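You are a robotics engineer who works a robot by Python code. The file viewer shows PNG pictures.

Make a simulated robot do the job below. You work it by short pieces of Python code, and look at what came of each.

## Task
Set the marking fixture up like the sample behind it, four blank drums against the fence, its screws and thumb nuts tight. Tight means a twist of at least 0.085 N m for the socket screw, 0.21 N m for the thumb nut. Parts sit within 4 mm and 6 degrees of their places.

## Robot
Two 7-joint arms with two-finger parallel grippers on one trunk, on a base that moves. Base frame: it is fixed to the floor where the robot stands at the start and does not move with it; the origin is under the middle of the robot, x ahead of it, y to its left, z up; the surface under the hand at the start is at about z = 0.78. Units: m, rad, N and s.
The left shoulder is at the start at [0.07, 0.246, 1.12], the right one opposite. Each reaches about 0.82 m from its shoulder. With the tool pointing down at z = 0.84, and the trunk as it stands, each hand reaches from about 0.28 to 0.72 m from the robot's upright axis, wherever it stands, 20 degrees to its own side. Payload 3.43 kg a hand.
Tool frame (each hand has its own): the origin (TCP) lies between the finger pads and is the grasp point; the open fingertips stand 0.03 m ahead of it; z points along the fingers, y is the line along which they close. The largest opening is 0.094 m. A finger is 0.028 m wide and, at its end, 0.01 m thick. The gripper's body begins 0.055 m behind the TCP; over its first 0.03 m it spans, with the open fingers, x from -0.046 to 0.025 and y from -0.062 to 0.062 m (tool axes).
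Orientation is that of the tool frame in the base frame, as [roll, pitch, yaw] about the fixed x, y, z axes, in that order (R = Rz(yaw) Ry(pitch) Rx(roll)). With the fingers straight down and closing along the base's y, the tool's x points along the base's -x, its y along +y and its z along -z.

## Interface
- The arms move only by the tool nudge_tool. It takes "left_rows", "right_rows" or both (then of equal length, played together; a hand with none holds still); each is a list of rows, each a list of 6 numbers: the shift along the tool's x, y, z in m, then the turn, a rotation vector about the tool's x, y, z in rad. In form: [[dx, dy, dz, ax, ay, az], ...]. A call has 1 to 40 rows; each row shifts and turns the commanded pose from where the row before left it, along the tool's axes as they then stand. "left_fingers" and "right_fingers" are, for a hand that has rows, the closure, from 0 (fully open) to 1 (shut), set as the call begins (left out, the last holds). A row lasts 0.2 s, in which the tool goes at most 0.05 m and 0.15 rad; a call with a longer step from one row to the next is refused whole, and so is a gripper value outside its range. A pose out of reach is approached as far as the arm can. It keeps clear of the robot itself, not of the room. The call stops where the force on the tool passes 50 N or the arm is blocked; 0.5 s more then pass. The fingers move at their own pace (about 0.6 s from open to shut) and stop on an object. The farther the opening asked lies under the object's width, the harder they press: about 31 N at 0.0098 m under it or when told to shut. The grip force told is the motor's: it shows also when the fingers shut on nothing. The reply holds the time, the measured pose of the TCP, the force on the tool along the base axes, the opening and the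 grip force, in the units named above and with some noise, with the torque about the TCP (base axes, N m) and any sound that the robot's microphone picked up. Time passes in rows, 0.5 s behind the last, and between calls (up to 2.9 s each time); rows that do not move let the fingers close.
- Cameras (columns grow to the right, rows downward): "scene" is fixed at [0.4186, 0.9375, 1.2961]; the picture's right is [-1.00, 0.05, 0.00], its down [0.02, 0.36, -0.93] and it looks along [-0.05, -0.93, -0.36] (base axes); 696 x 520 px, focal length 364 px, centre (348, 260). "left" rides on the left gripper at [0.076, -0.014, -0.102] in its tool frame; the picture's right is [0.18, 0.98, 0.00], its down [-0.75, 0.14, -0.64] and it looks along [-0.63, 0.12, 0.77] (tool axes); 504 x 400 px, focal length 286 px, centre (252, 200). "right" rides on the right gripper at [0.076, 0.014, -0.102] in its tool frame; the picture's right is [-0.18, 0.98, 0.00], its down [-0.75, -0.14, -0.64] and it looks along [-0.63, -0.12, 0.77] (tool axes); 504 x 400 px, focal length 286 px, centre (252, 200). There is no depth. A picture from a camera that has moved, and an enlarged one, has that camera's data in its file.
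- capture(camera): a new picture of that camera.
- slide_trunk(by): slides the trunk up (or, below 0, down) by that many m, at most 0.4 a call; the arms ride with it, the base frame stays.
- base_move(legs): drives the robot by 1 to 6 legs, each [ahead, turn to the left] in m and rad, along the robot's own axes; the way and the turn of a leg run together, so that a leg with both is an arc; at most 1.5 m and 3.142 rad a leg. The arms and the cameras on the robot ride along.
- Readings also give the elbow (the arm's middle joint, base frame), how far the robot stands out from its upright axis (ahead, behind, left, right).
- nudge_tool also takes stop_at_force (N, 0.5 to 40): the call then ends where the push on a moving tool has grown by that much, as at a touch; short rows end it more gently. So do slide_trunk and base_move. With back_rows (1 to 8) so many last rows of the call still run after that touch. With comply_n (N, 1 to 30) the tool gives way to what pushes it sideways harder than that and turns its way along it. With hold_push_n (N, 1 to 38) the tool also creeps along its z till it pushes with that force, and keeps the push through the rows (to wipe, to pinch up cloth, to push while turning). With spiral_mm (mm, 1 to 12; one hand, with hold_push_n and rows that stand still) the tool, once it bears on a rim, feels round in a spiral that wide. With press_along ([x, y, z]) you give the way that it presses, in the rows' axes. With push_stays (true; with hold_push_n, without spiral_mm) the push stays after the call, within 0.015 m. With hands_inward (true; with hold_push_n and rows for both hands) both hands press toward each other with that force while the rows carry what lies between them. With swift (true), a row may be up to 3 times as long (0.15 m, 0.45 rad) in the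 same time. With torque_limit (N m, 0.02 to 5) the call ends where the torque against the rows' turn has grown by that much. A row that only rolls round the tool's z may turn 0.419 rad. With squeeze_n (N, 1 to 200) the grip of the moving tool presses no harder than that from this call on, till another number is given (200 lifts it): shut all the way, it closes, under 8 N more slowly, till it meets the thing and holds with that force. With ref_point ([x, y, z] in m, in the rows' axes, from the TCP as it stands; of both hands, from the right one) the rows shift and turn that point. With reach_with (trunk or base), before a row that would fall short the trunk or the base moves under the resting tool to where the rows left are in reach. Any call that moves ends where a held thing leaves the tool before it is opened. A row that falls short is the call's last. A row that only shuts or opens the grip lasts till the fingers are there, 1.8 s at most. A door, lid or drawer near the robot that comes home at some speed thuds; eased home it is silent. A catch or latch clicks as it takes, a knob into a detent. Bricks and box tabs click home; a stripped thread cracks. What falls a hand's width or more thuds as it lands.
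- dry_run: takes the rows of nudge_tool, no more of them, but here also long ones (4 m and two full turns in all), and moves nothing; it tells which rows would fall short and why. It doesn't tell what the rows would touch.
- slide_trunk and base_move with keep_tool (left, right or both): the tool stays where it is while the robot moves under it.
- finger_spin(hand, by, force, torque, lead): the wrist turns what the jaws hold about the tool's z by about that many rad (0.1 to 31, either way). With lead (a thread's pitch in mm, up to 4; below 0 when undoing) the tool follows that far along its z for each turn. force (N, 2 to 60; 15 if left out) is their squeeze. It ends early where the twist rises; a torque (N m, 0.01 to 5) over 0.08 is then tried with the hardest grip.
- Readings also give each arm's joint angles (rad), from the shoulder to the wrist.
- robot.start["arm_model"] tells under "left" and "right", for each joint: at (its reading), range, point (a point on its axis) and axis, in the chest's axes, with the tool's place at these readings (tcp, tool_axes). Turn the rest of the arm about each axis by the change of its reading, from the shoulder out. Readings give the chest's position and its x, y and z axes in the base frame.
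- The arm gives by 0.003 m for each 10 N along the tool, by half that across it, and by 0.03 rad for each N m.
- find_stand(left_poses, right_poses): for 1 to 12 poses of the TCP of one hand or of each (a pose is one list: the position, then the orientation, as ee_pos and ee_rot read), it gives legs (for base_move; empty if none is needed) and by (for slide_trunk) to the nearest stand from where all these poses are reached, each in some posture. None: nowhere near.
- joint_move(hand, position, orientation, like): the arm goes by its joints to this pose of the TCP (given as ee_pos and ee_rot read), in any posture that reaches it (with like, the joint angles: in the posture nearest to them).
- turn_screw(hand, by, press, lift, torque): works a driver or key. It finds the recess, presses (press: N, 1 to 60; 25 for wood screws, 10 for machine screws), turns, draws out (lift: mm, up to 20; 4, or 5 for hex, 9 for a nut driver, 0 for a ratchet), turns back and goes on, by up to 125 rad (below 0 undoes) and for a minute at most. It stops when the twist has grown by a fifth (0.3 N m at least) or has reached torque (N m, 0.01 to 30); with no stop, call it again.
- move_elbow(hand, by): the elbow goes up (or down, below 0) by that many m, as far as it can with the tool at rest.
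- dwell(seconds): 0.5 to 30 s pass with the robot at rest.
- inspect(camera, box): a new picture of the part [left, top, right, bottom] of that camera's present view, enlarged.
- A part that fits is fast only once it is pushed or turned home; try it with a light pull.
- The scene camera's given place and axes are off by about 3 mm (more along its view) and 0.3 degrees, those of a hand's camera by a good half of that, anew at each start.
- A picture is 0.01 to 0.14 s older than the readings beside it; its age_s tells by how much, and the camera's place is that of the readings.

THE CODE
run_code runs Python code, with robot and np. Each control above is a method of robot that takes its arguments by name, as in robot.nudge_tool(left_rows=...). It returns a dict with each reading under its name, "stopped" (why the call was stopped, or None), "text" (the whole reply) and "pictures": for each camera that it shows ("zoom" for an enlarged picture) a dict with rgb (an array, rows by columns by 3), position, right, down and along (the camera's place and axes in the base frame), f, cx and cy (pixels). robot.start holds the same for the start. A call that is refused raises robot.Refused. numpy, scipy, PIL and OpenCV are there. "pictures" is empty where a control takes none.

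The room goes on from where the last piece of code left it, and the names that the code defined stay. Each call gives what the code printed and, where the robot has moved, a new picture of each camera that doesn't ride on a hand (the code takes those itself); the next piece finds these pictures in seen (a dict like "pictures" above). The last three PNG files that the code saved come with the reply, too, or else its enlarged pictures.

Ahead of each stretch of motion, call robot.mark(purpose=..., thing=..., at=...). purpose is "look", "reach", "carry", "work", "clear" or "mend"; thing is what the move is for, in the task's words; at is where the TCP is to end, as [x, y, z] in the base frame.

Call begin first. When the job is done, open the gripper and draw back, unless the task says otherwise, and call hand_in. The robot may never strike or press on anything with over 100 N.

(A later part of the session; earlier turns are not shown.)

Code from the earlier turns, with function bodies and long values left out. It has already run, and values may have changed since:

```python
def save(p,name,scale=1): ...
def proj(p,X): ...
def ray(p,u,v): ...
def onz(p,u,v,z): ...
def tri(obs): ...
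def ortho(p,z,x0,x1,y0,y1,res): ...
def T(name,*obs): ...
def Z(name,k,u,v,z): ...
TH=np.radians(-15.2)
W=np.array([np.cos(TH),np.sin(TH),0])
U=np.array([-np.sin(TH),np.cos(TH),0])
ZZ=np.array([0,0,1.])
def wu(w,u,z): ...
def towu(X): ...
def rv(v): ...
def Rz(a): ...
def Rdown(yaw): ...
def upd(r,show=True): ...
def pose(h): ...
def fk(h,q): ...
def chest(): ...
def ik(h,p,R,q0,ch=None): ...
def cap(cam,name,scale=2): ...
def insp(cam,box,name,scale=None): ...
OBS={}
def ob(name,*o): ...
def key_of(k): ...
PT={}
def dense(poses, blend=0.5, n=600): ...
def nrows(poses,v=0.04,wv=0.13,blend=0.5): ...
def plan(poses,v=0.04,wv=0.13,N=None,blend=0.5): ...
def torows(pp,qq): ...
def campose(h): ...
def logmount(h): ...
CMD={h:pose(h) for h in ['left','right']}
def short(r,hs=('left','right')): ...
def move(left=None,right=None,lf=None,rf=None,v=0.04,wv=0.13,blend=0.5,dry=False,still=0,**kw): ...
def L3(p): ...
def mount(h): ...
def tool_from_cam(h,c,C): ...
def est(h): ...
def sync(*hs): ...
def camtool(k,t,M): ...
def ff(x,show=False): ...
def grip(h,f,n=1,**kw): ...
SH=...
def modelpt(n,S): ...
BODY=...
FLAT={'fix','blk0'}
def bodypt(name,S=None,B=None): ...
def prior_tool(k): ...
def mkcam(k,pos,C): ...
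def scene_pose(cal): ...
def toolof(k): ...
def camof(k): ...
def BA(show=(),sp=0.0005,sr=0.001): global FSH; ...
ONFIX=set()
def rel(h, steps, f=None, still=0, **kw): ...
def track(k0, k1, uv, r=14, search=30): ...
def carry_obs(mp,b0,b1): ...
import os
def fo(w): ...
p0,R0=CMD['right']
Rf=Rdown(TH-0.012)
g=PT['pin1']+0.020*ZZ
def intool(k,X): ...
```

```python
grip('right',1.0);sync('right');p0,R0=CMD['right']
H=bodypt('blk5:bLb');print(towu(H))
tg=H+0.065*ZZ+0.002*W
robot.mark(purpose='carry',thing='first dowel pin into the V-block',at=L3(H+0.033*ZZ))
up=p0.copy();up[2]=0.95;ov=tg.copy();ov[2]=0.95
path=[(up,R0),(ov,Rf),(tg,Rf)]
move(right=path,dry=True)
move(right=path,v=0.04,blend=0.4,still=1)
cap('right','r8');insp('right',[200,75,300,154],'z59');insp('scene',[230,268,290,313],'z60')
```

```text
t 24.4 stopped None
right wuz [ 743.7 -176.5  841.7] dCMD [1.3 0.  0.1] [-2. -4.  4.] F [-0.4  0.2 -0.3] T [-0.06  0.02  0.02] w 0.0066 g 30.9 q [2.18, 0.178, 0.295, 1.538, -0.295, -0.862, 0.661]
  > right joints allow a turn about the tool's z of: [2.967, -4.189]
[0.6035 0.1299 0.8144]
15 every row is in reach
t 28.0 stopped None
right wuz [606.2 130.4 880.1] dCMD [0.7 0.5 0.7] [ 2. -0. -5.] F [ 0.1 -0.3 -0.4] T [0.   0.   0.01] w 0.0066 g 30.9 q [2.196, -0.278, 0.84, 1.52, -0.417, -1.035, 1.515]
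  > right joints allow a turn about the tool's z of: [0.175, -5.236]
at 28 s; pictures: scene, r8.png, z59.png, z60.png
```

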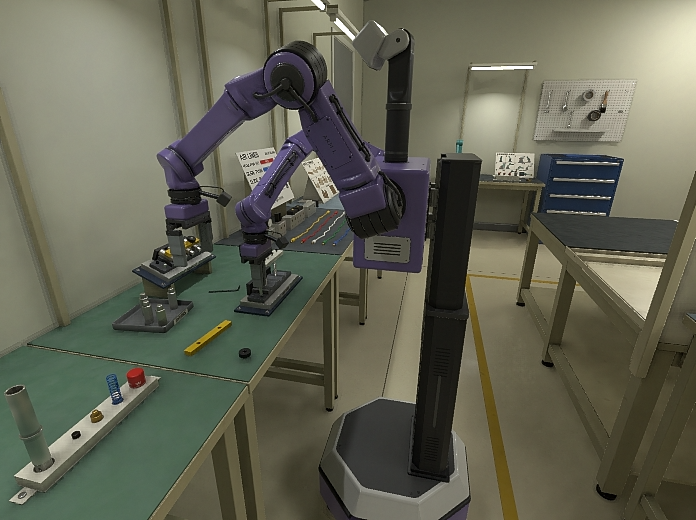

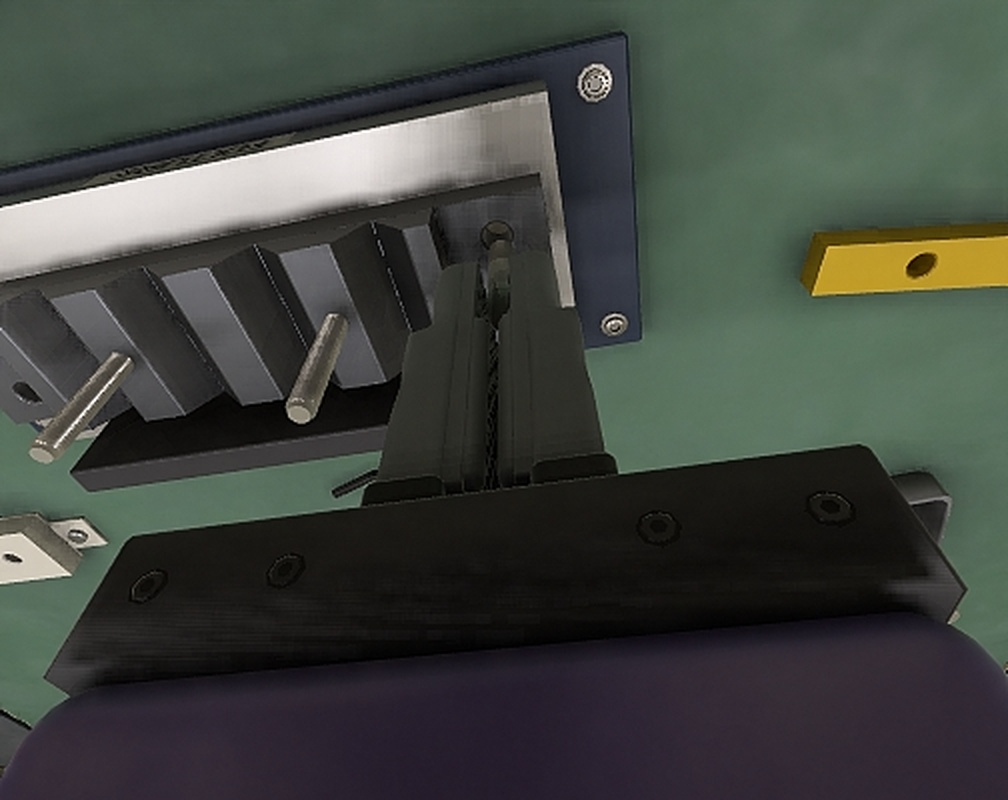

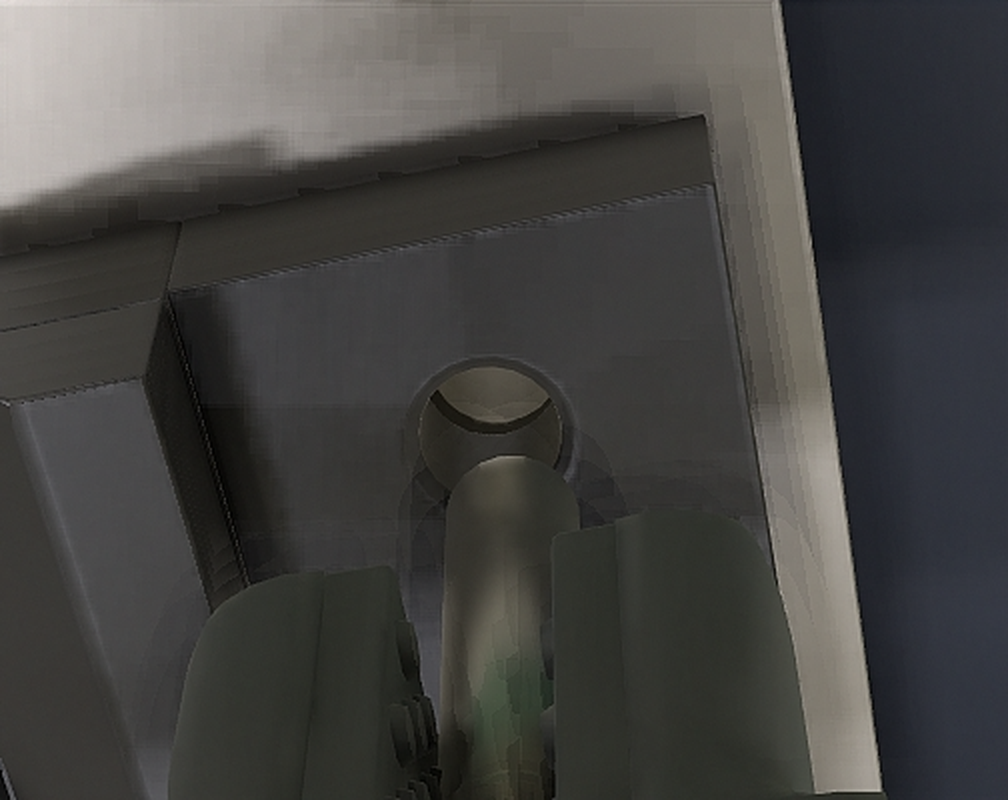

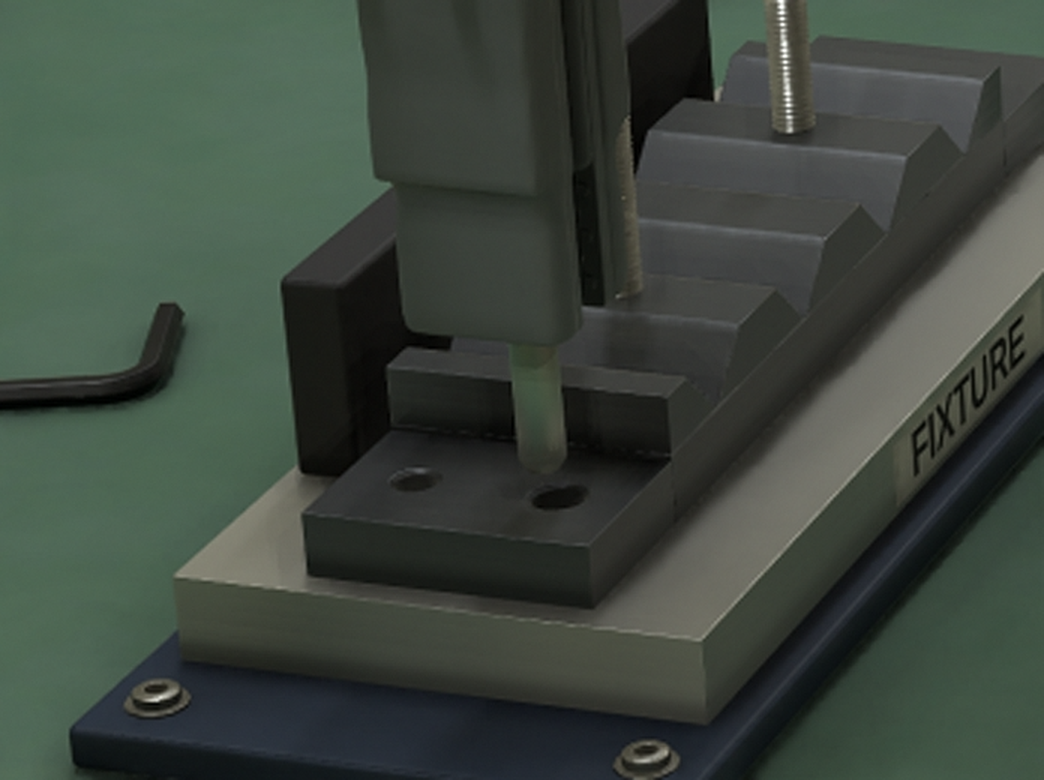

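```python
ob('blk5:bLb',('z59',490,432),('z60',558,496));ob('blk5:bLFb',('z59',706,114));ob('blk5:stepT',('z59',145,377));ob('fix:pLF',('r8',549,93));ob('blk5:studL',('r8',299,413));ob('blk5:studR',('r8',41,455));ob('fix:fRB',('r8',89,492))
ob('t_pin',('z59',514,515),('z60',542.5,459))
a=BA(show=['t_pin','blk5:bLb'])
print('offset',towu(PT['t_pin']-PT['blk5:bLb'])*1e3,'in tool',intool('z59',PT['t_pin']))
def onplane(k,u,v,p0,n):
    c=camof(k);d=ray(c,u,v);return c['position']+d*((p0-c['position'])@n)/(d@n)
X=onplane('z60',534.5,346,PT['t_pin'],U);print('upper axis pt',towu(X-PT['t_pin'])*1e3)
```

```text
rms 0.85 scene [ 1.2  3.9  4.7  3.2  4.3 -6. ] L [  77.2  -14.1 -102.8   -0.5    0.8    3.4] R [  76.8   14.6 -102.    -0.5   -0.8   -0.6] fing [13.9  0.4 29.9]
{'hw': np.float64(13.1), 'hu': np.float64(93.0), 'pw': np.float64(47.8), 'pu': np.float64(113.6), 'bw': np.float64(25.8), 'bu': np.float64(108.8), 'ft': np.float64(11.7), 'su': np.float64(75.9), 'sh': np.float64(11.8), 'du': np.float64(38.0), 'dh': np.float64(56.0), 'fw': np.float64(34.2), 'fu': np.float64(74.2), 'fh': np.float64(37.2), 'fth': np.float64(10.4)}
fix [615.41  36.99 802.6   -0.2   -0.02 -12.39]
blk0 [ 826.46 -185.42  778.71    0.08    0.01   21.92]
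blk3 [614.67  37.08 802.62   0.02   0.03 -14.86]
blk5 [615.78  36.71 802.62   0.1    0.03  -7.17]
t_pin [605.1 130.8 821.7] {'z59': 0.1, 'z60': 0.2}
fix:fbLF [650.5 110.8 802.6] {'z2': 2.2, 'z6': 1.6, 'z12': 3.9}
blk5:bRF [589.2 -71.9 814.4] {'z54': 4.8}
blk5:bLF [590.8 145.7 814.4] {'z55': 4.0, 'z56': 1.1}
blk5:bLb [603.4 129.8 814.4] {'z55': 1.1, 'z56': 1.6, 'z59': 7.4, 'z60': 0.8}
offset [1.7472 1.0424 7.3319] in tool [ 1.91 -0.14 58.43]
upper axis pt [-0.2699  0.     20.9246]
at 28 s; pictures: none, as the robot has not moved
```

```python
def tr2(*o): return tri([(camof(k),u,v) for k,u,v in o])
Hh,res=tr2(('z59',490,432),('z60',558,496));Xp,_=tr2(('z59',514,515),('z60',542.5,459));OBS.pop('t_pin')
d=towu(Hh-Xp)*1e3;print(d,res*1e3)
rel('right',[(d[0],d[1],-2),(0,0,-1)]+[(0,0,-2)]*5+[(0,0,-3)]*7,stop_at_force=8)
insp('right',[200,75,300,154],'z61');insp('scene',[230,268,290,313],'z62')
```

```text
[-2.0012 -0.9865 -7.2333] [0.2587 0.2587]
t 31.3 stopped None
right wuz [604.7 129.7 846.9] dCMD [ 0.  -0.1  0.7] [ 4. -1.  0.] F [2.2 2.5 1.9] T [ 0.1  -0.12  0.03] w 0.0066 g 30.9 q [2.082, -0.264, 0.846, 1.513, -0.571, -1.009, 1.588]
  > right joints allow a turn about the tool's z of: [0.524, -5.061]
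at 31 s; pictures: scene, z61.png, z62.png
```

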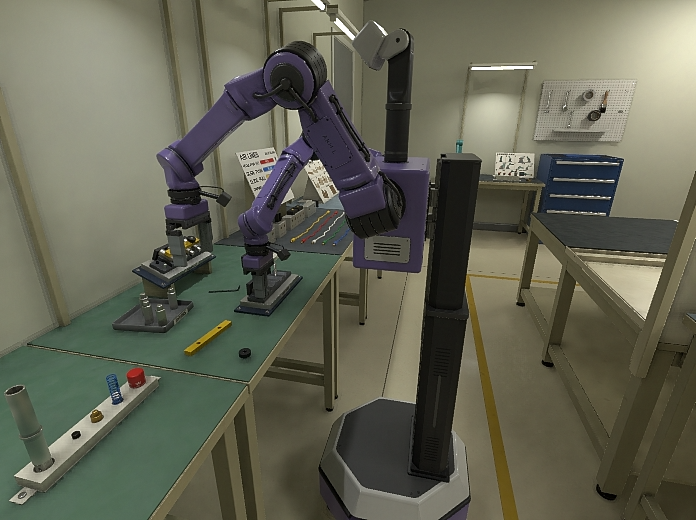

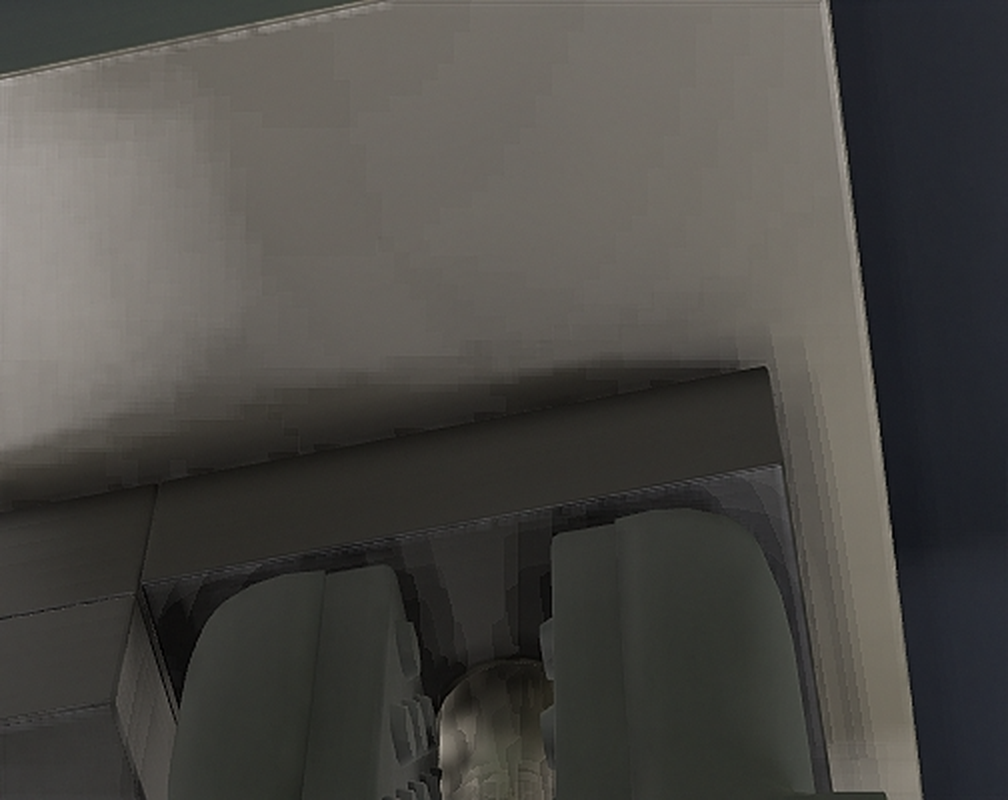

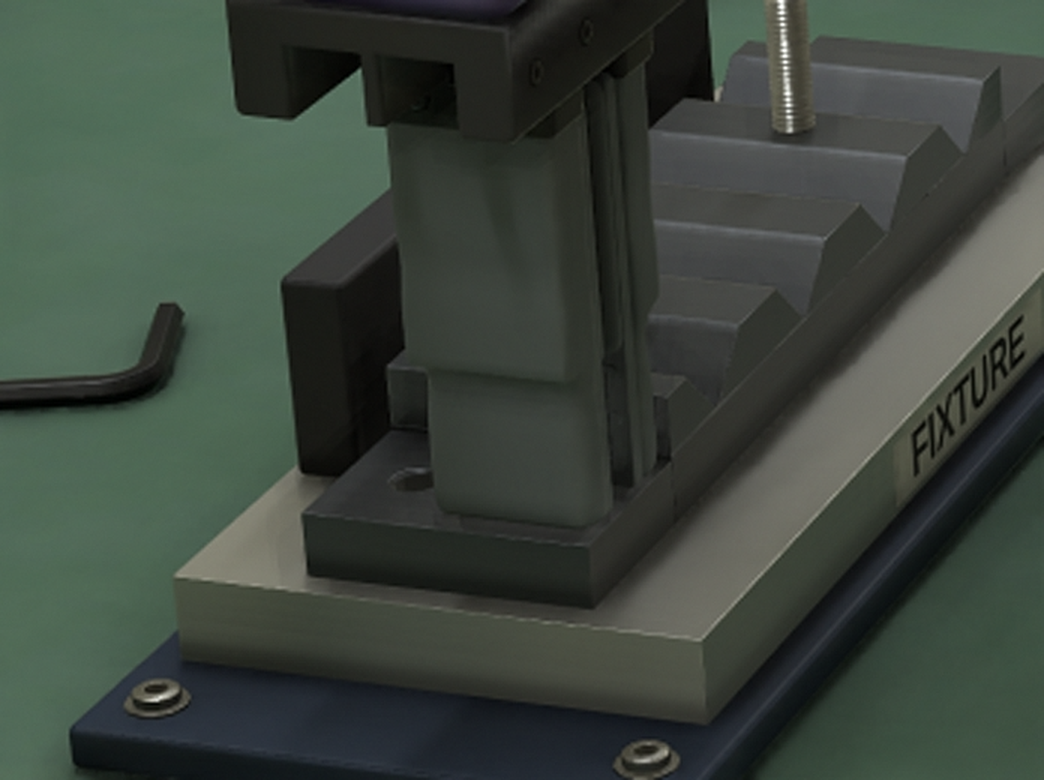

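```python
robot.mark(purpose='work',thing='first dowel pin, press home',at=L3(est('right')[0]-0.001*ZZ))
rel('right',[(0.3,0.3,-1.5),(0,0,-1.5),(0,0,-1)],stop_at_force=10,still=0)
insp('scene',[230,268,290,313],'z63')
```

```text
t 32.1 stopped None
right wuz [604.6 129.9 846.9] dCMD [ 0.2 -0.3  4.2] [-2. -1.  0.] F [2.3 0.2 8.1] T [-0.08 -0.05  0.  ] w 0.0066 g 31.4 q [2.08, -0.267, 0.846, 1.508, -0.569, -1.012, 1.588]
  > right joints allow a turn about the tool's z of: [0.524, -5.061]
at 32 s; pictures: scene, z63.png
```

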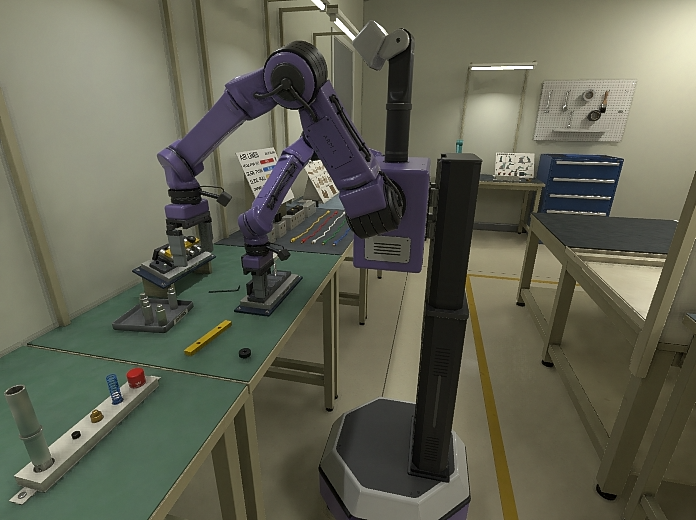

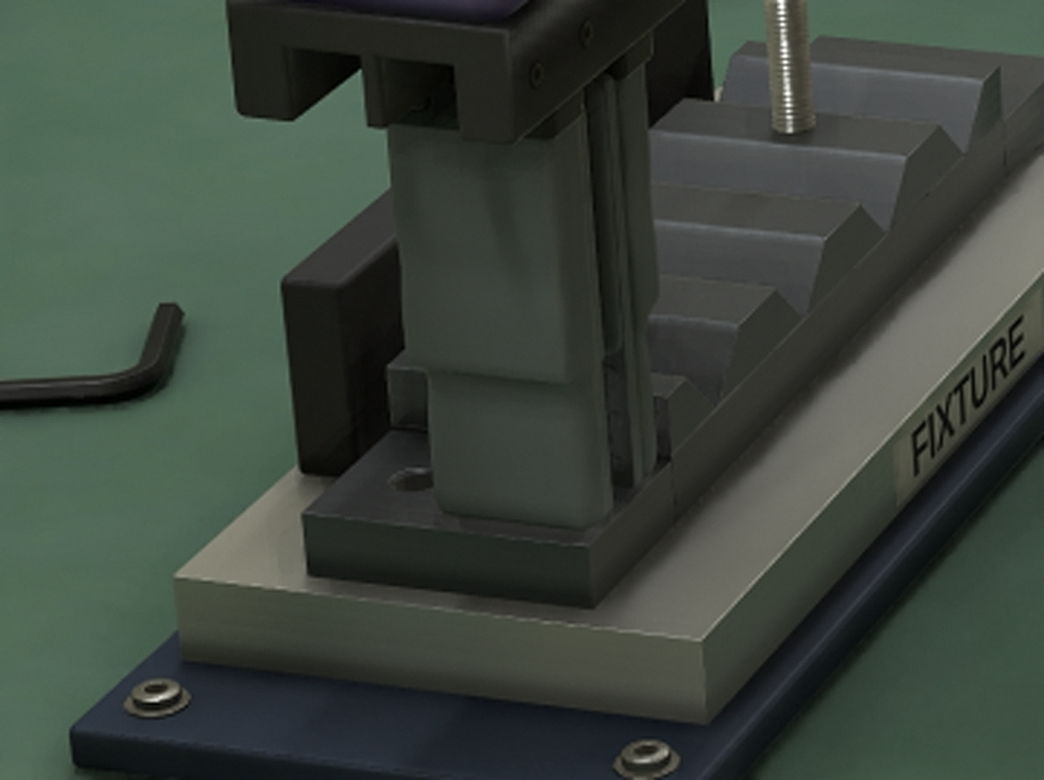

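```python
robot.mark(purpose='clear',thing='first dowel pin',at=L3(est('right')[0]+0.03*ZZ))
rel('right',[(0,0,2.5),(0,0,1.5),(0,0,10),(0,0,20)],f=fo(0.0115))
g=PT['pin2']+0.020*ZZ+0.001*W
robot.mark(purpose='reach',thing='second dowel pin',at=L3(g))
p0,R0=CMD['right'];up=p0.copy();up[2]=0.925;ov=g.copy();ov[2]=0.925
move(right=[(up,R0),(ov,Rf),(g,Rf)],rf=fo(0.026),v=0.04,blend=0.5)
insp('right',[190,70,330,181],'z64');insp('scene',[230,268,290,313],'z65')
print(intool('z64',onz(camof('z64'),434,652,PT['pin2'][2])))
```

```text
t 33.4 stopped None
right wuz [604.5 129.9 876. ] dCMD [-0.2  0.2 -5.2] [-2. -0.  2.] F [ 0.1  0.4 -0.1] T [-0.02 -0.03  0.  ] w 0.0116 g 0.1 q [2.147, -0.239, 0.881, 1.532, -0.515, -1.063, 1.585]
  > right joints allow a turn about the tool's z of: [0.524, -5.236]
t 37.0 stopped None
right wuz [ 743.  -219.2  840.7] dCMD [ 0.3 -0.5 -0.8] [ 2.  3. -2.] F [ 1.4  0.4 -0.5] T [ 0.01 -0.02 -0.01] w 0.0264 g 0.1 q [2.042, 0.564, 0.613, 1.548, -0.754, -1.117, 0.934]
  > right joints allow a turn about the tool's z of: [3.142, -4.189]
[ 2.19 -0.31 19.32]
at 37 s; pictures: scene, z64.png, z65.png
```

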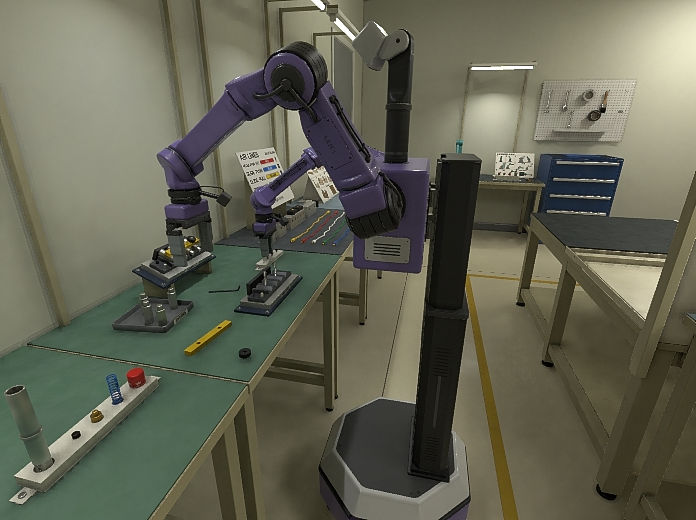

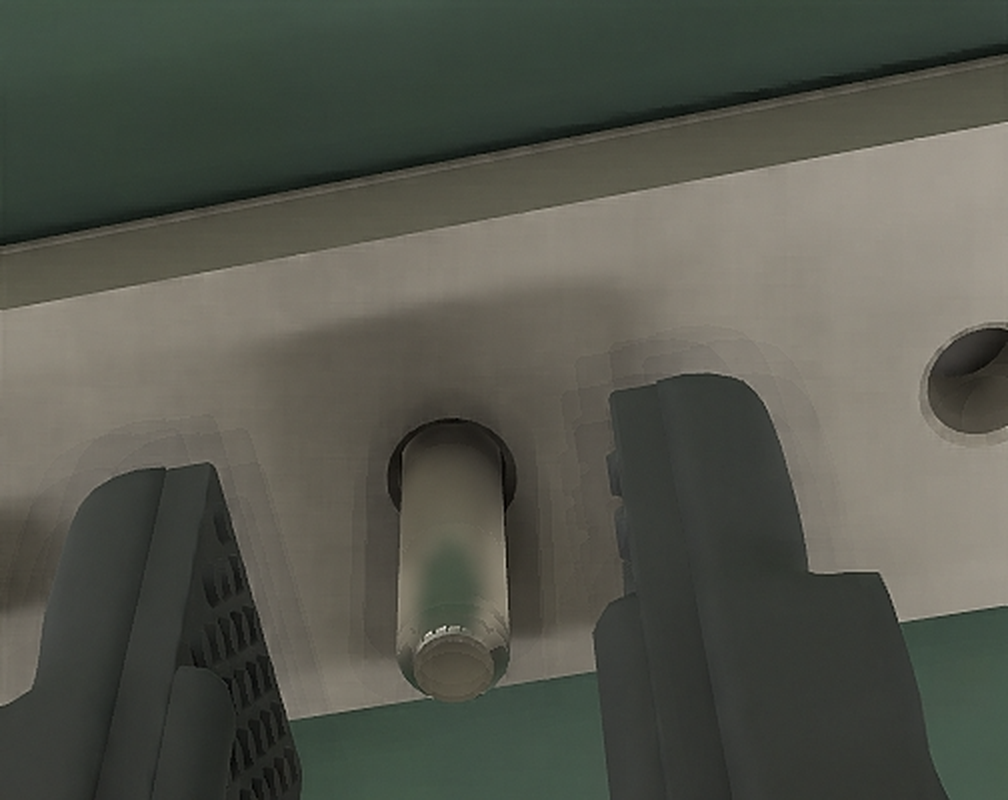

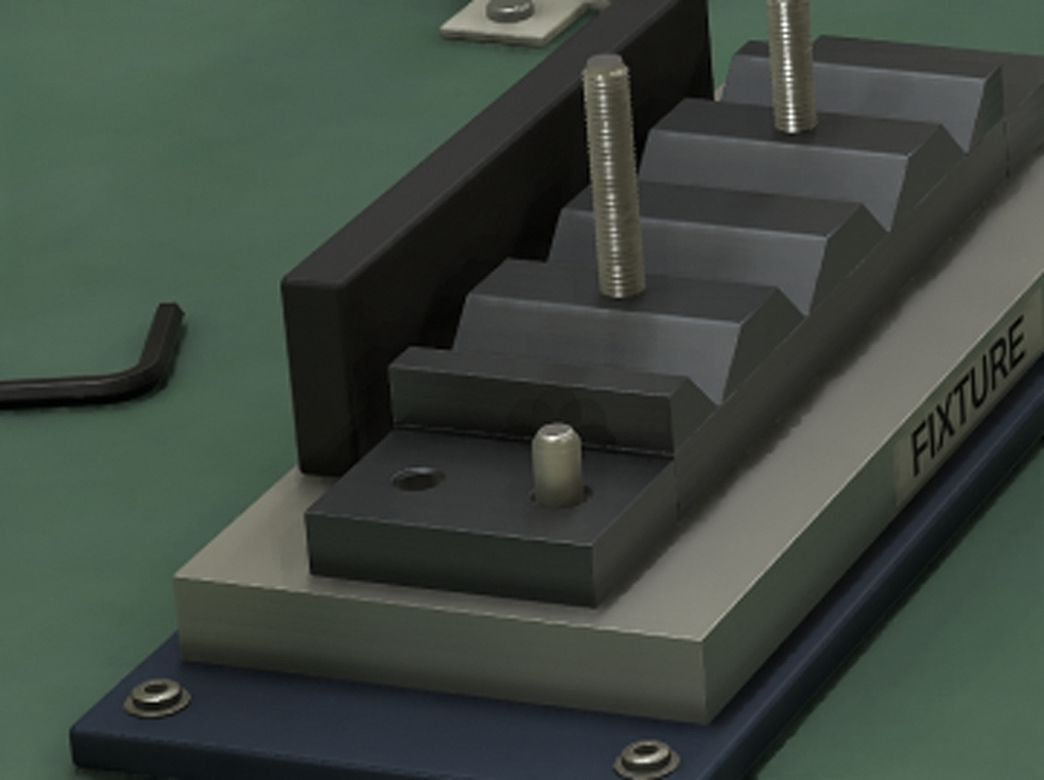

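```python
o=intool('z64',onz(camof('z64'),454,670,PT['pin2'][2]));print(o)
rel('right',[(0,o[1]*0.8,0.5)],f=1.0,still=1)
p0,R0=CMD['right']
H=bodypt('fix:Rb')+SH['ft']*ZZ+0.0003*W;print(towu(H))
tg=H+0.065*ZZ+o[0]*1e-3*W
robot.mark(purpose='carry',thing='second dowel pin into the V-block',at=L3(H+0.033*ZZ))
up=p0.copy();up[2]=0.925;ov=tg.copy();ov[2]=0.925
move(right=[(up,R0),(ov,Rf),(tg,Rf)],v=0.04,blend=0.4,still=1)
cap('right','r9');insp('right',[200,75,300,154],'z66');insp('scene',[250,250,310,295],'z67')
```

```text
[ 0.5   0.78 19.31]
t 37.8 stopped None
right wuz [ 743.  -219.4  841.8] dCMD [ 0.4 -0.5  0.5] [ 0. -1.  1.] F [-0.1 -0.3 -0.2] T [ 0.01 -0.02  0.01] w 0.0065 g 31.2 q [2.044, 0.562, 0.614, 1.548, -0.752, -1.119, 0.935]
  > right joints allow a turn about the tool's z of: [3.142, -4.189]
[ 0.6276 -0.0562  0.8144]
t 40.3 stopped None
right wuz [627.7 -55.1 880.3] dCMD [-0.4  1.1  0.9] [-3.  0.  6.] F [-1.2  0.1 -0.2] T [ 0.   -0.01 -0.01] w 0.0065 g 31.3 q [2.258, 0.267, 0.698, 1.941, -0.749, -0.976, 1.408]
  > right joints allow a turn about the tool's z of: [2.443, -4.887]
at 40 s; pictures: scene, r9.png, z66.png, z67.png
```

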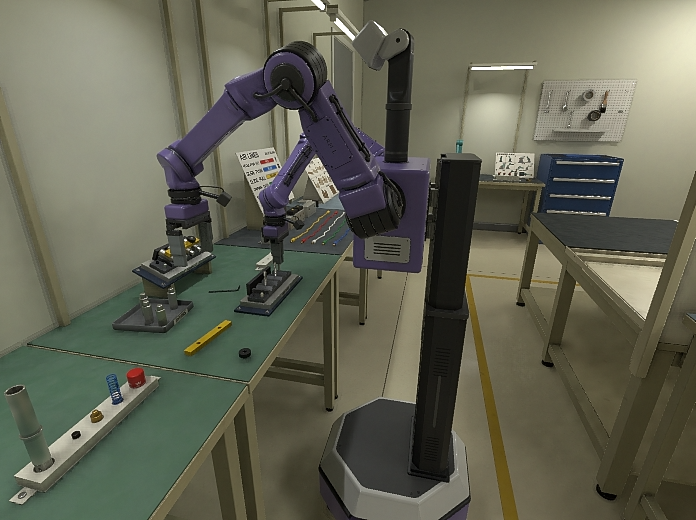

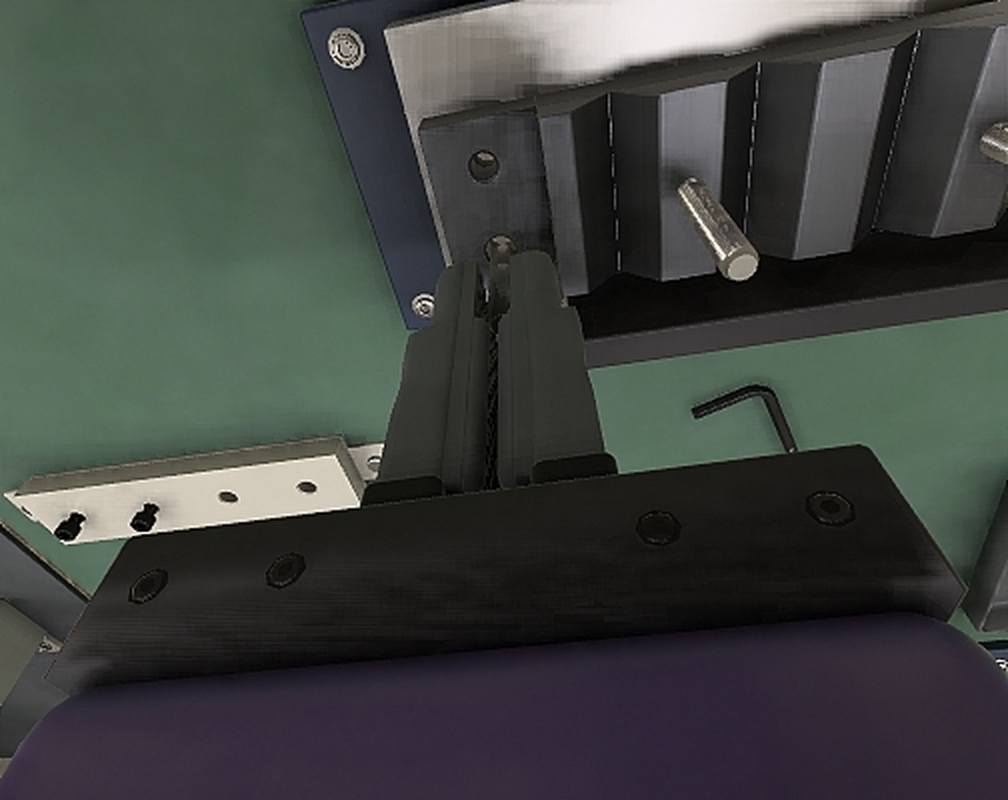

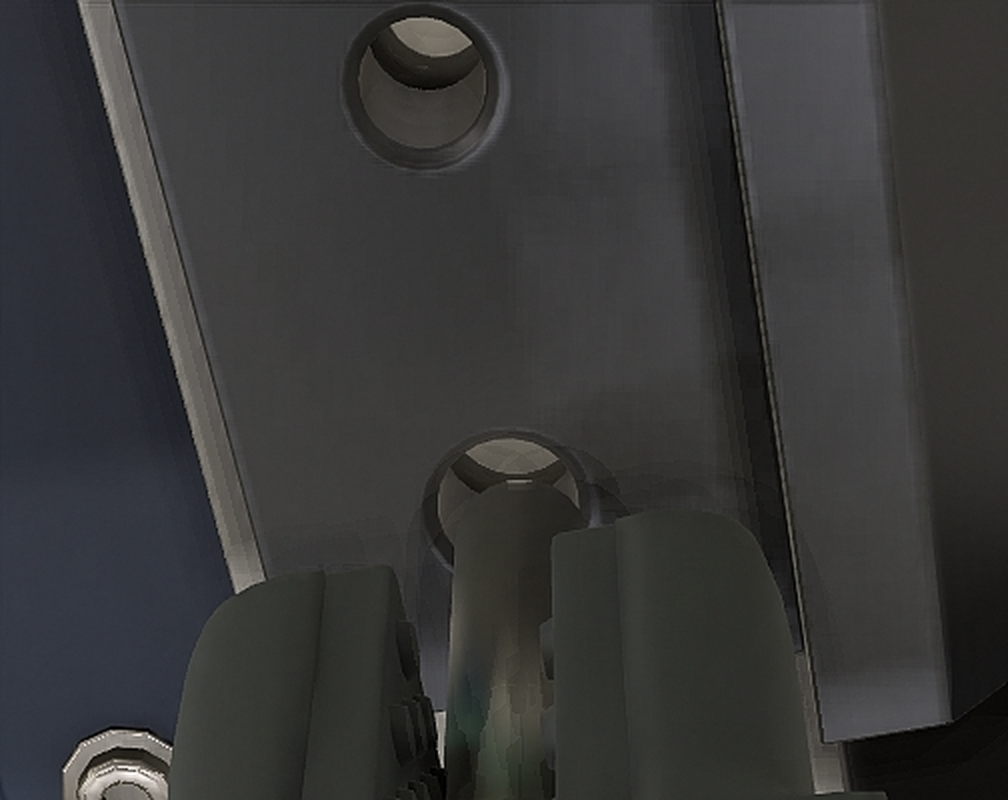

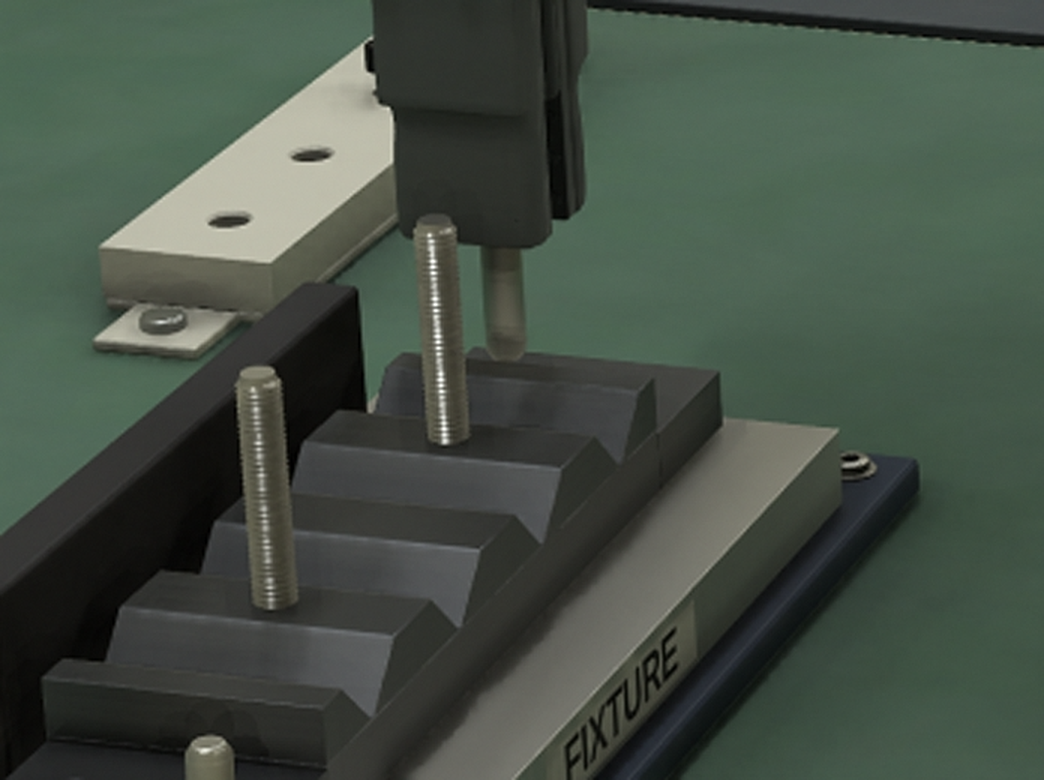

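```python
BODY['blk6']=BODY['fix'].copy();FLAT.add('blk6');ONFIX.add('blk6')
ob('blk6:bRs',('z66',423,87));ob('blk6:bRb',('z66',510,508));ob('blk6:studR',('r9',740,267),('z67',434,221));ob('blk6:studL',('z67',258,373),('z65',604,62));ob('blk6:bRF',('z67',720,371))
ob('blk6:bLF',('z65',592,547));ob('blk6:bLB',('z65',306,513));ob('blk6:bLs',('z65',419,479));ob('blk6:bLFb',('z65',597,608));ob('blk6:stepTR',('z67',637,387))
ob('fix:pRF',('r9',385,29),('z67',839,429));ob('keyS',('r9',694,414));ob('scr1',('r9',141,523));ob('scr2',('r9',64,533))
a=BA(show=['blk6:bRb','blk6:bRs'])
for n in ['Lb','Ls','Rb','Rs']:print(n,towu(bodypt('blk6:b'+n)-bodypt('fix:'+n))*1e3)
Xp,res=tr2(('z66',519,541),('z67',506,348));print(res*1e3,intool('z66',Xp))
Hh=onz(camof('z66'),510,508,PT['blk6:bRb'][2]);d=towu(Hh-Xp)*1e3;print(d,towu(PT['blk6:bRb']-Xp)*1e3)
```

```text
rms 1.09 scene [ 0.9  4.   4.5  3.5  4.4 -6.6] L [  77.1  -14.1 -102.7   -0.4    0.7    3.3] R [  76.9   14.6 -101.9   -1.1   -0.8   -0.8] fing [13.9  0.4 29.8]
{'hw': np.float64(13.1), 'hu': np.float64(93.0), 'pw': np.float64(47.8), 'pu': np.float64(113.6), 'bw': np.float64(25.8), 'bu': np.float64(108.8), 'ft': np.float64(11.7), 'su': np.float64(75.8), 'sh': np.float64(11.8), 'du': np.float64(38.1), 'dh': np.float64(56.0), 'fw': np.float64(34.2), 'fu': np.float64(74.2), 'fh': np.float64(37.2), 'fth': np.float64(10.4)}
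fix [615.51  37.01 802.54  -0.26  -0.01 -12.37]
blk0 [ 826.6  -185.38  778.74    0.05    0.02   22.1 ]
blk3 [614.77  37.09 802.57   0.01   0.03 -14.95]
blk5 [615.92  36.72 802.56   0.1    0.03  -6.92]
blk6 [615.77  36.4  802.52   0.13  -0.02  -3.52]
fix:fbLF [650.7 110.8 802.5] {'z2': 2.2, 'z6': 1.6, 'z12': 3.9}
blk5:bRF [589.4 -71.9 814.3] {'z54': 4.8}
blk5:bLF [590.9 145.7 814.3] {'z55': 4.0, 'z56': 1.1}
blk5:bLb [603.5 129.8 814.3] {'z55': 1.1, 'z56': 1.7, 'z59': 7.7, 'z60': 0.8}
blk6:bRs [602.4 -56.6 814.2] {'z66': 0.9}
blk6:bRb [628.5 -56.6 814.2] {'z66': 0.7}
blk6:stepTR [589.7 -39.4 826. ] {'z67': 18.1}
Lb [-0.5616 -0.7207 11.7341]
Ls [-0.5597 -0.4897 11.7343]
Rb [ 1.0857 -0.5028 11.6619]
Rs [ 1.0839 -0.7338 11.6617]
[0.148 0.148] [ 0.46 -0.18 58.22]
[ 1.6977 -0.8838 -8.0074] [ 1.7454 -0.8955 -8.0074]
at 40 s; pictures: none, as the robot has not moved
```

```python
OBS.pop('blk6:stepTR')
rel('right',[(1.5,-0.7,-2),(0,0,-1),(0,0,-2),(0,0,-2),(0,0,-2.5),(0,0,-2.5),(-0.5,0.2,-2),(-0.5,0.2,-1.5),(0,0,-1.5),(0,0,-1.5),(0,0,-1.5),(0,0,-2)]+[(0,0,-3)]*4+[(0,0,-1.5)]*2,stop_at_force=12)
insp('right',[200,75,300,154],'z68');insp('scene',[250,250,310,295],'z69')
```

```text
t 44.2 stopped None
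right wuz [628.2 -54.5 845.7] dCMD [0.2 0.8 2.5] [ 1. -3.  0.] F [ 1.9 -1.3  8.9] T [ 0.02  0.03 -0.03] w 0.0065 g 30.7 q [2.18, 0.236, 0.667, 1.913, -0.834, -0.901, 1.421]
  > right joints allow a turn about the tool's z of: [2.269, -4.887]
at 44 s; pictures: scene, z68.png, z69.png
```

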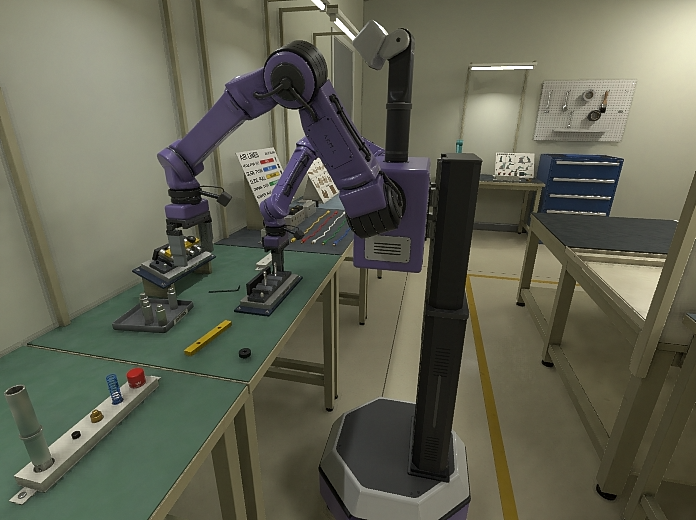

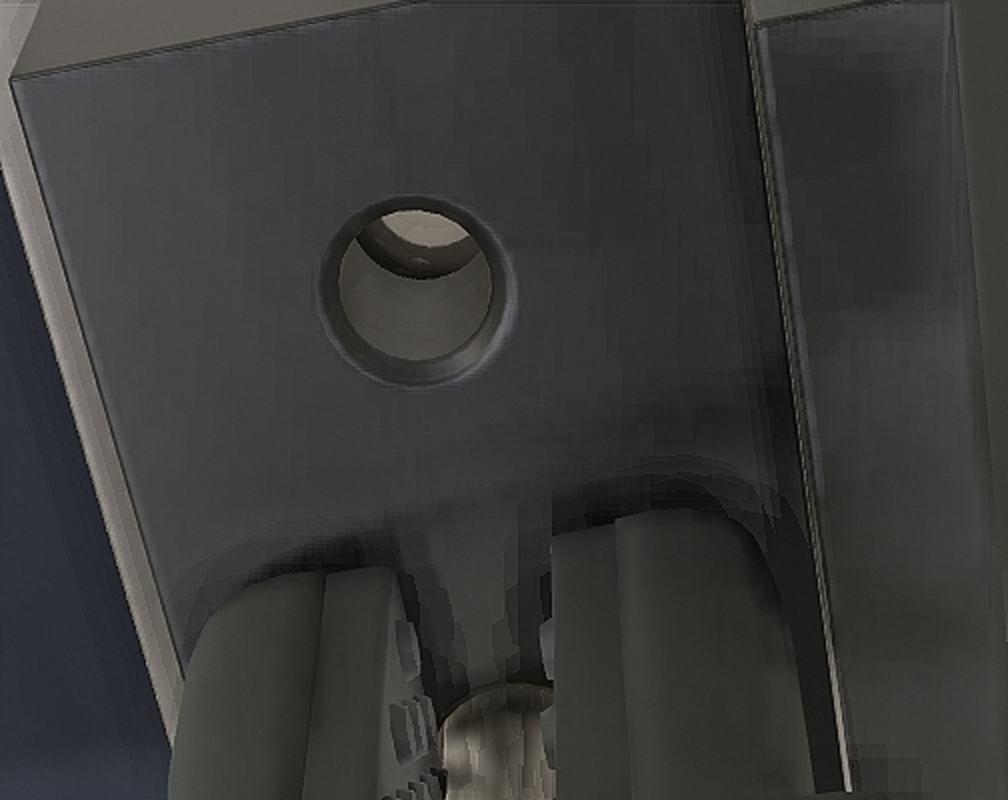

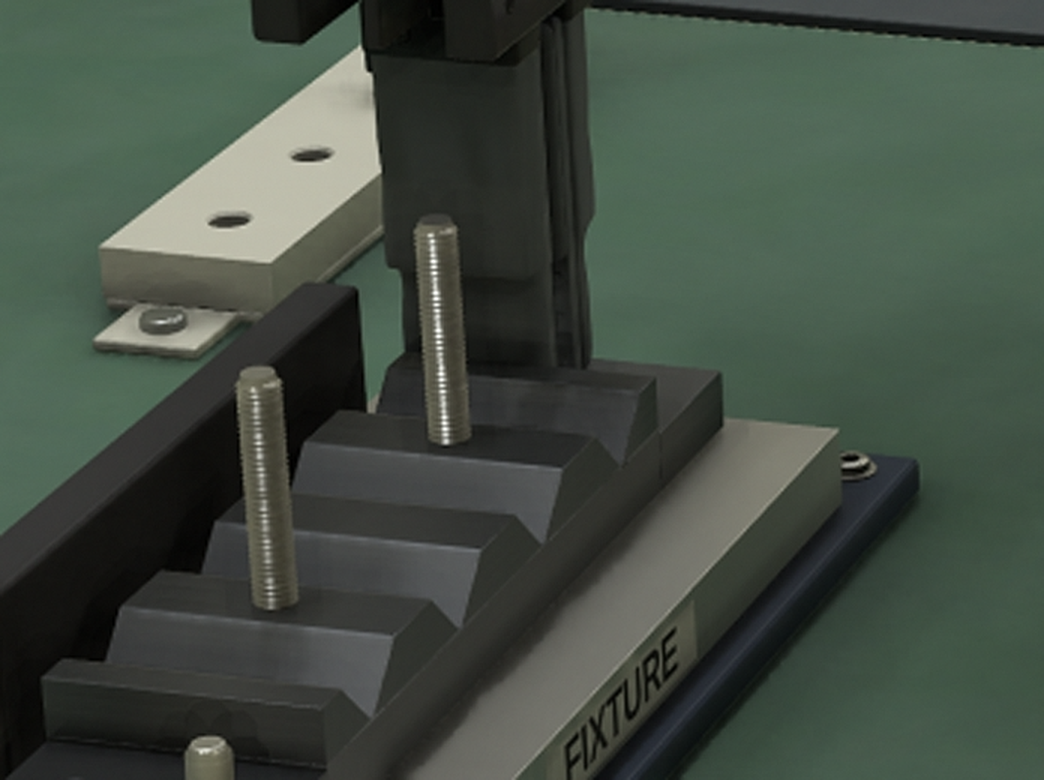

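```python
robot.mark(purpose='clear',thing='second dowel pin',at=L3(est('right')[0]+0.03*ZZ))
rel('right',[(0,-0.3,2.5),(0,-0.3,1.5),(0,0,10),(0,0,20)],f=fo(0.011))
g=PT['scr1']+0.0243*ZZ
robot.mark(purpose='reach',thing='first socket screw',at=L3(g))
p0,R0=CMD['right'];up=p0.copy();up[2]=0.895;ov=g.copy();ov[2]=0.885
move(right=[(up,R0),(ov,Rf),(g,Rf)],rf=fo(0.026),v=0.04,blend=0.5)
insp('right',[190,70,330,181],'z70');insp('scene',[232,255,307,311],'z71')
print(intool('z70',PT['scr1']),proj(camof('z70'),PT['scr1']))
```

```text
t 45.6 stopped None
right wuz [627.3 -56.4 876.2] dCMD [-1.1 -0.2 -3.6] [ 0. -0.  2.] F [ 0.2 -0.  -0.3] T [-0.01 -0.02 -0.02] w 0.0102 g 0.0 q [2.248, 0.276, 0.7, 1.943, -0.768, -0.974, 1.415]
  > right joints allow a turn about the tool's z of: [2.443, -4.887]
t 48.1 stopped None
right wuz [ 740.6 -261.3  829.7] dCMD [-0.6 -0.6 -0.1] [-3.  2.  1.] F [0.5 0.4 0.2] T [-0.02 -0.01  0.  ] w 0.0265 g 0.1 q [2.035, 0.639, 0.572, 1.536, -0.782, -1.098, 0.848]
  > right joints allow a turn about the tool's z of: [3.316, -4.014]
[-0.27  0.64 24.06] [454.0607 643.0989]
at 48 s; pictures: scene, z70.png, z71.png
```

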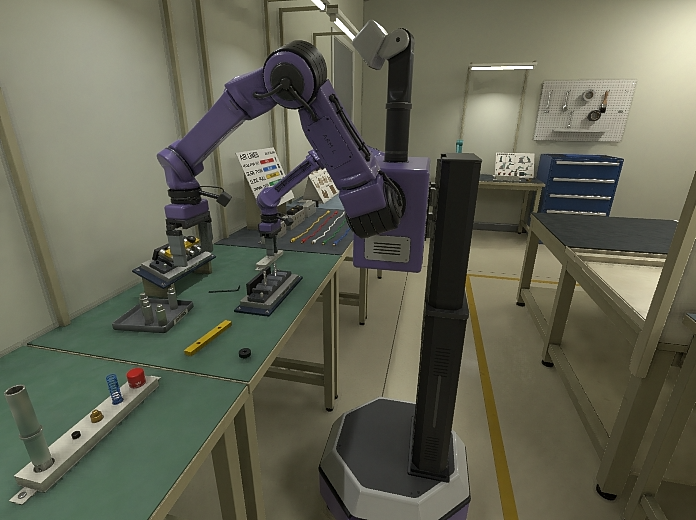

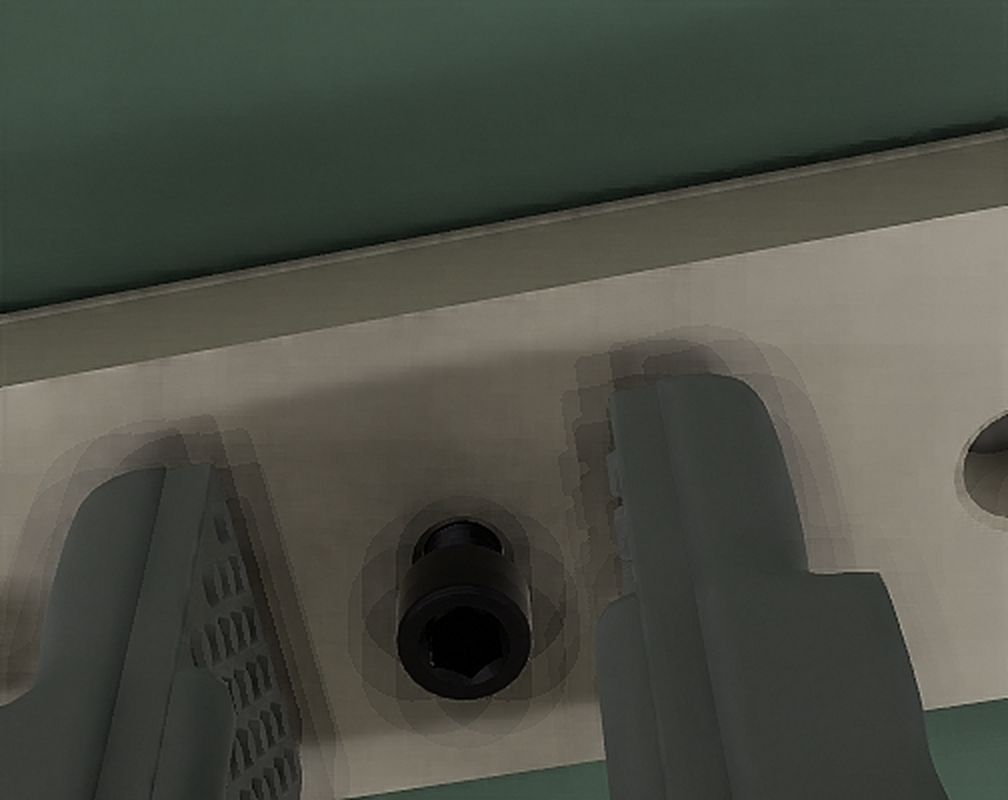

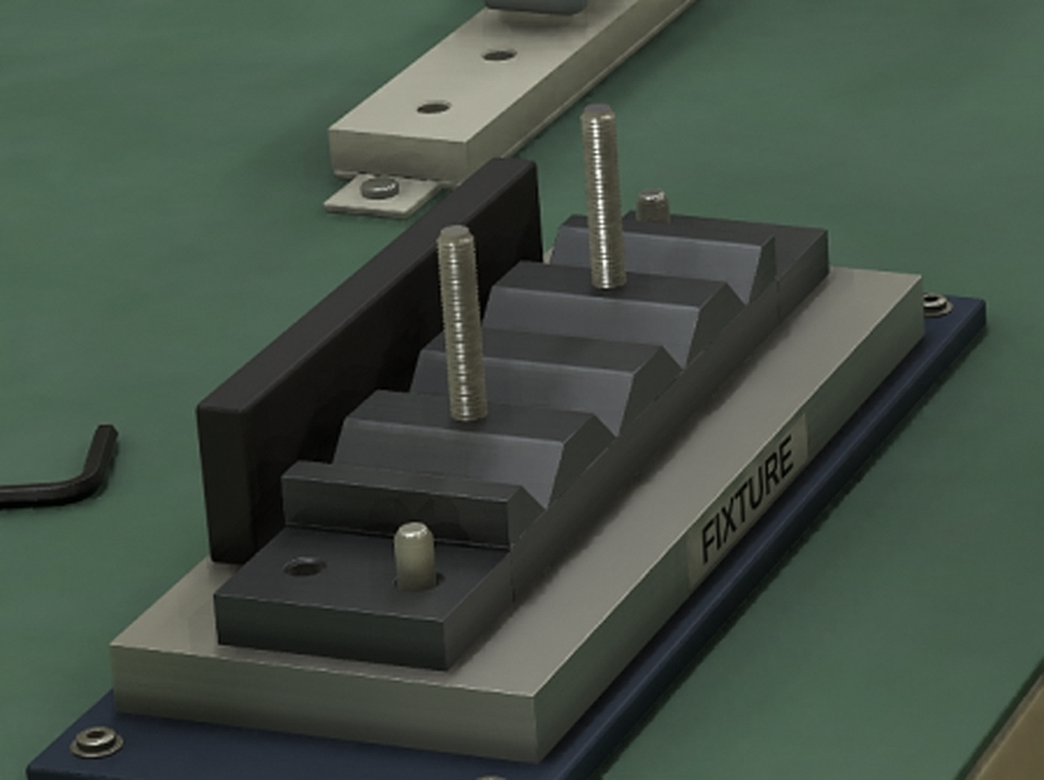

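```python
o=intool('z70',onz(camof('z70'),464,642,PT['scr1'][2]));print(o)
rel('right',[(0,o[1],0)],f=1.0,still=1)
p0,R0=CMD['right']
H=bodypt('blk6:bLs');print(towu(H))
tg=H+0.049*ZZ+o[0]*1e-3*W
robot.mark(purpose='carry',thing='first socket screw into the V-block',at=L3(H+0.036*ZZ))
up=p0.copy();up[2]=0.935;ov=tg.copy();ov[2]=0.94
move(right=[(up,R0),(ov,Rf),(tg,Rf)],v=0.04,blend=0.4,still=1)
cap('right','r10');insp('right',[200,85,300,164],'z72');insp('scene',[230,268,290,313],'z73')
```

```text
[-0.31  1.35 24.06]
t 48.8 stopped None
right wuz [ 740.9 -261.1  829.8] dCMD [-0.1 -1.2  0.2] [-0.  0. -1.] F [ 0.1 -0.9  0.6] T [-0.07 -0.03  0.03] w 0.0087 g 31.3 q [2.035, 0.637, 0.572, 1.536, -0.782, -1.096, 0.85]
  > right joints allow a turn about the tool's z of: [3.316, -4.014]
[0.6292 0.1294 0.8143]
t 52.7 stopped None
right wuz [630.3 131.3 864.4] dCMD [1.5 1.9 1.1] [-3.  2.  1.] F [-0.2 -0.3  0.2] T [ 0.01 -0.02 -0.02] w 0.0086 g 31.0 q [2.072, -0.258, 0.85, 1.415, -0.499, -1.1, 1.525]
  > right joints allow a turn about the tool's z of: [0.524, -5.061]
at 53 s; pictures: scene, r10.png, z72.png, z73.png
```

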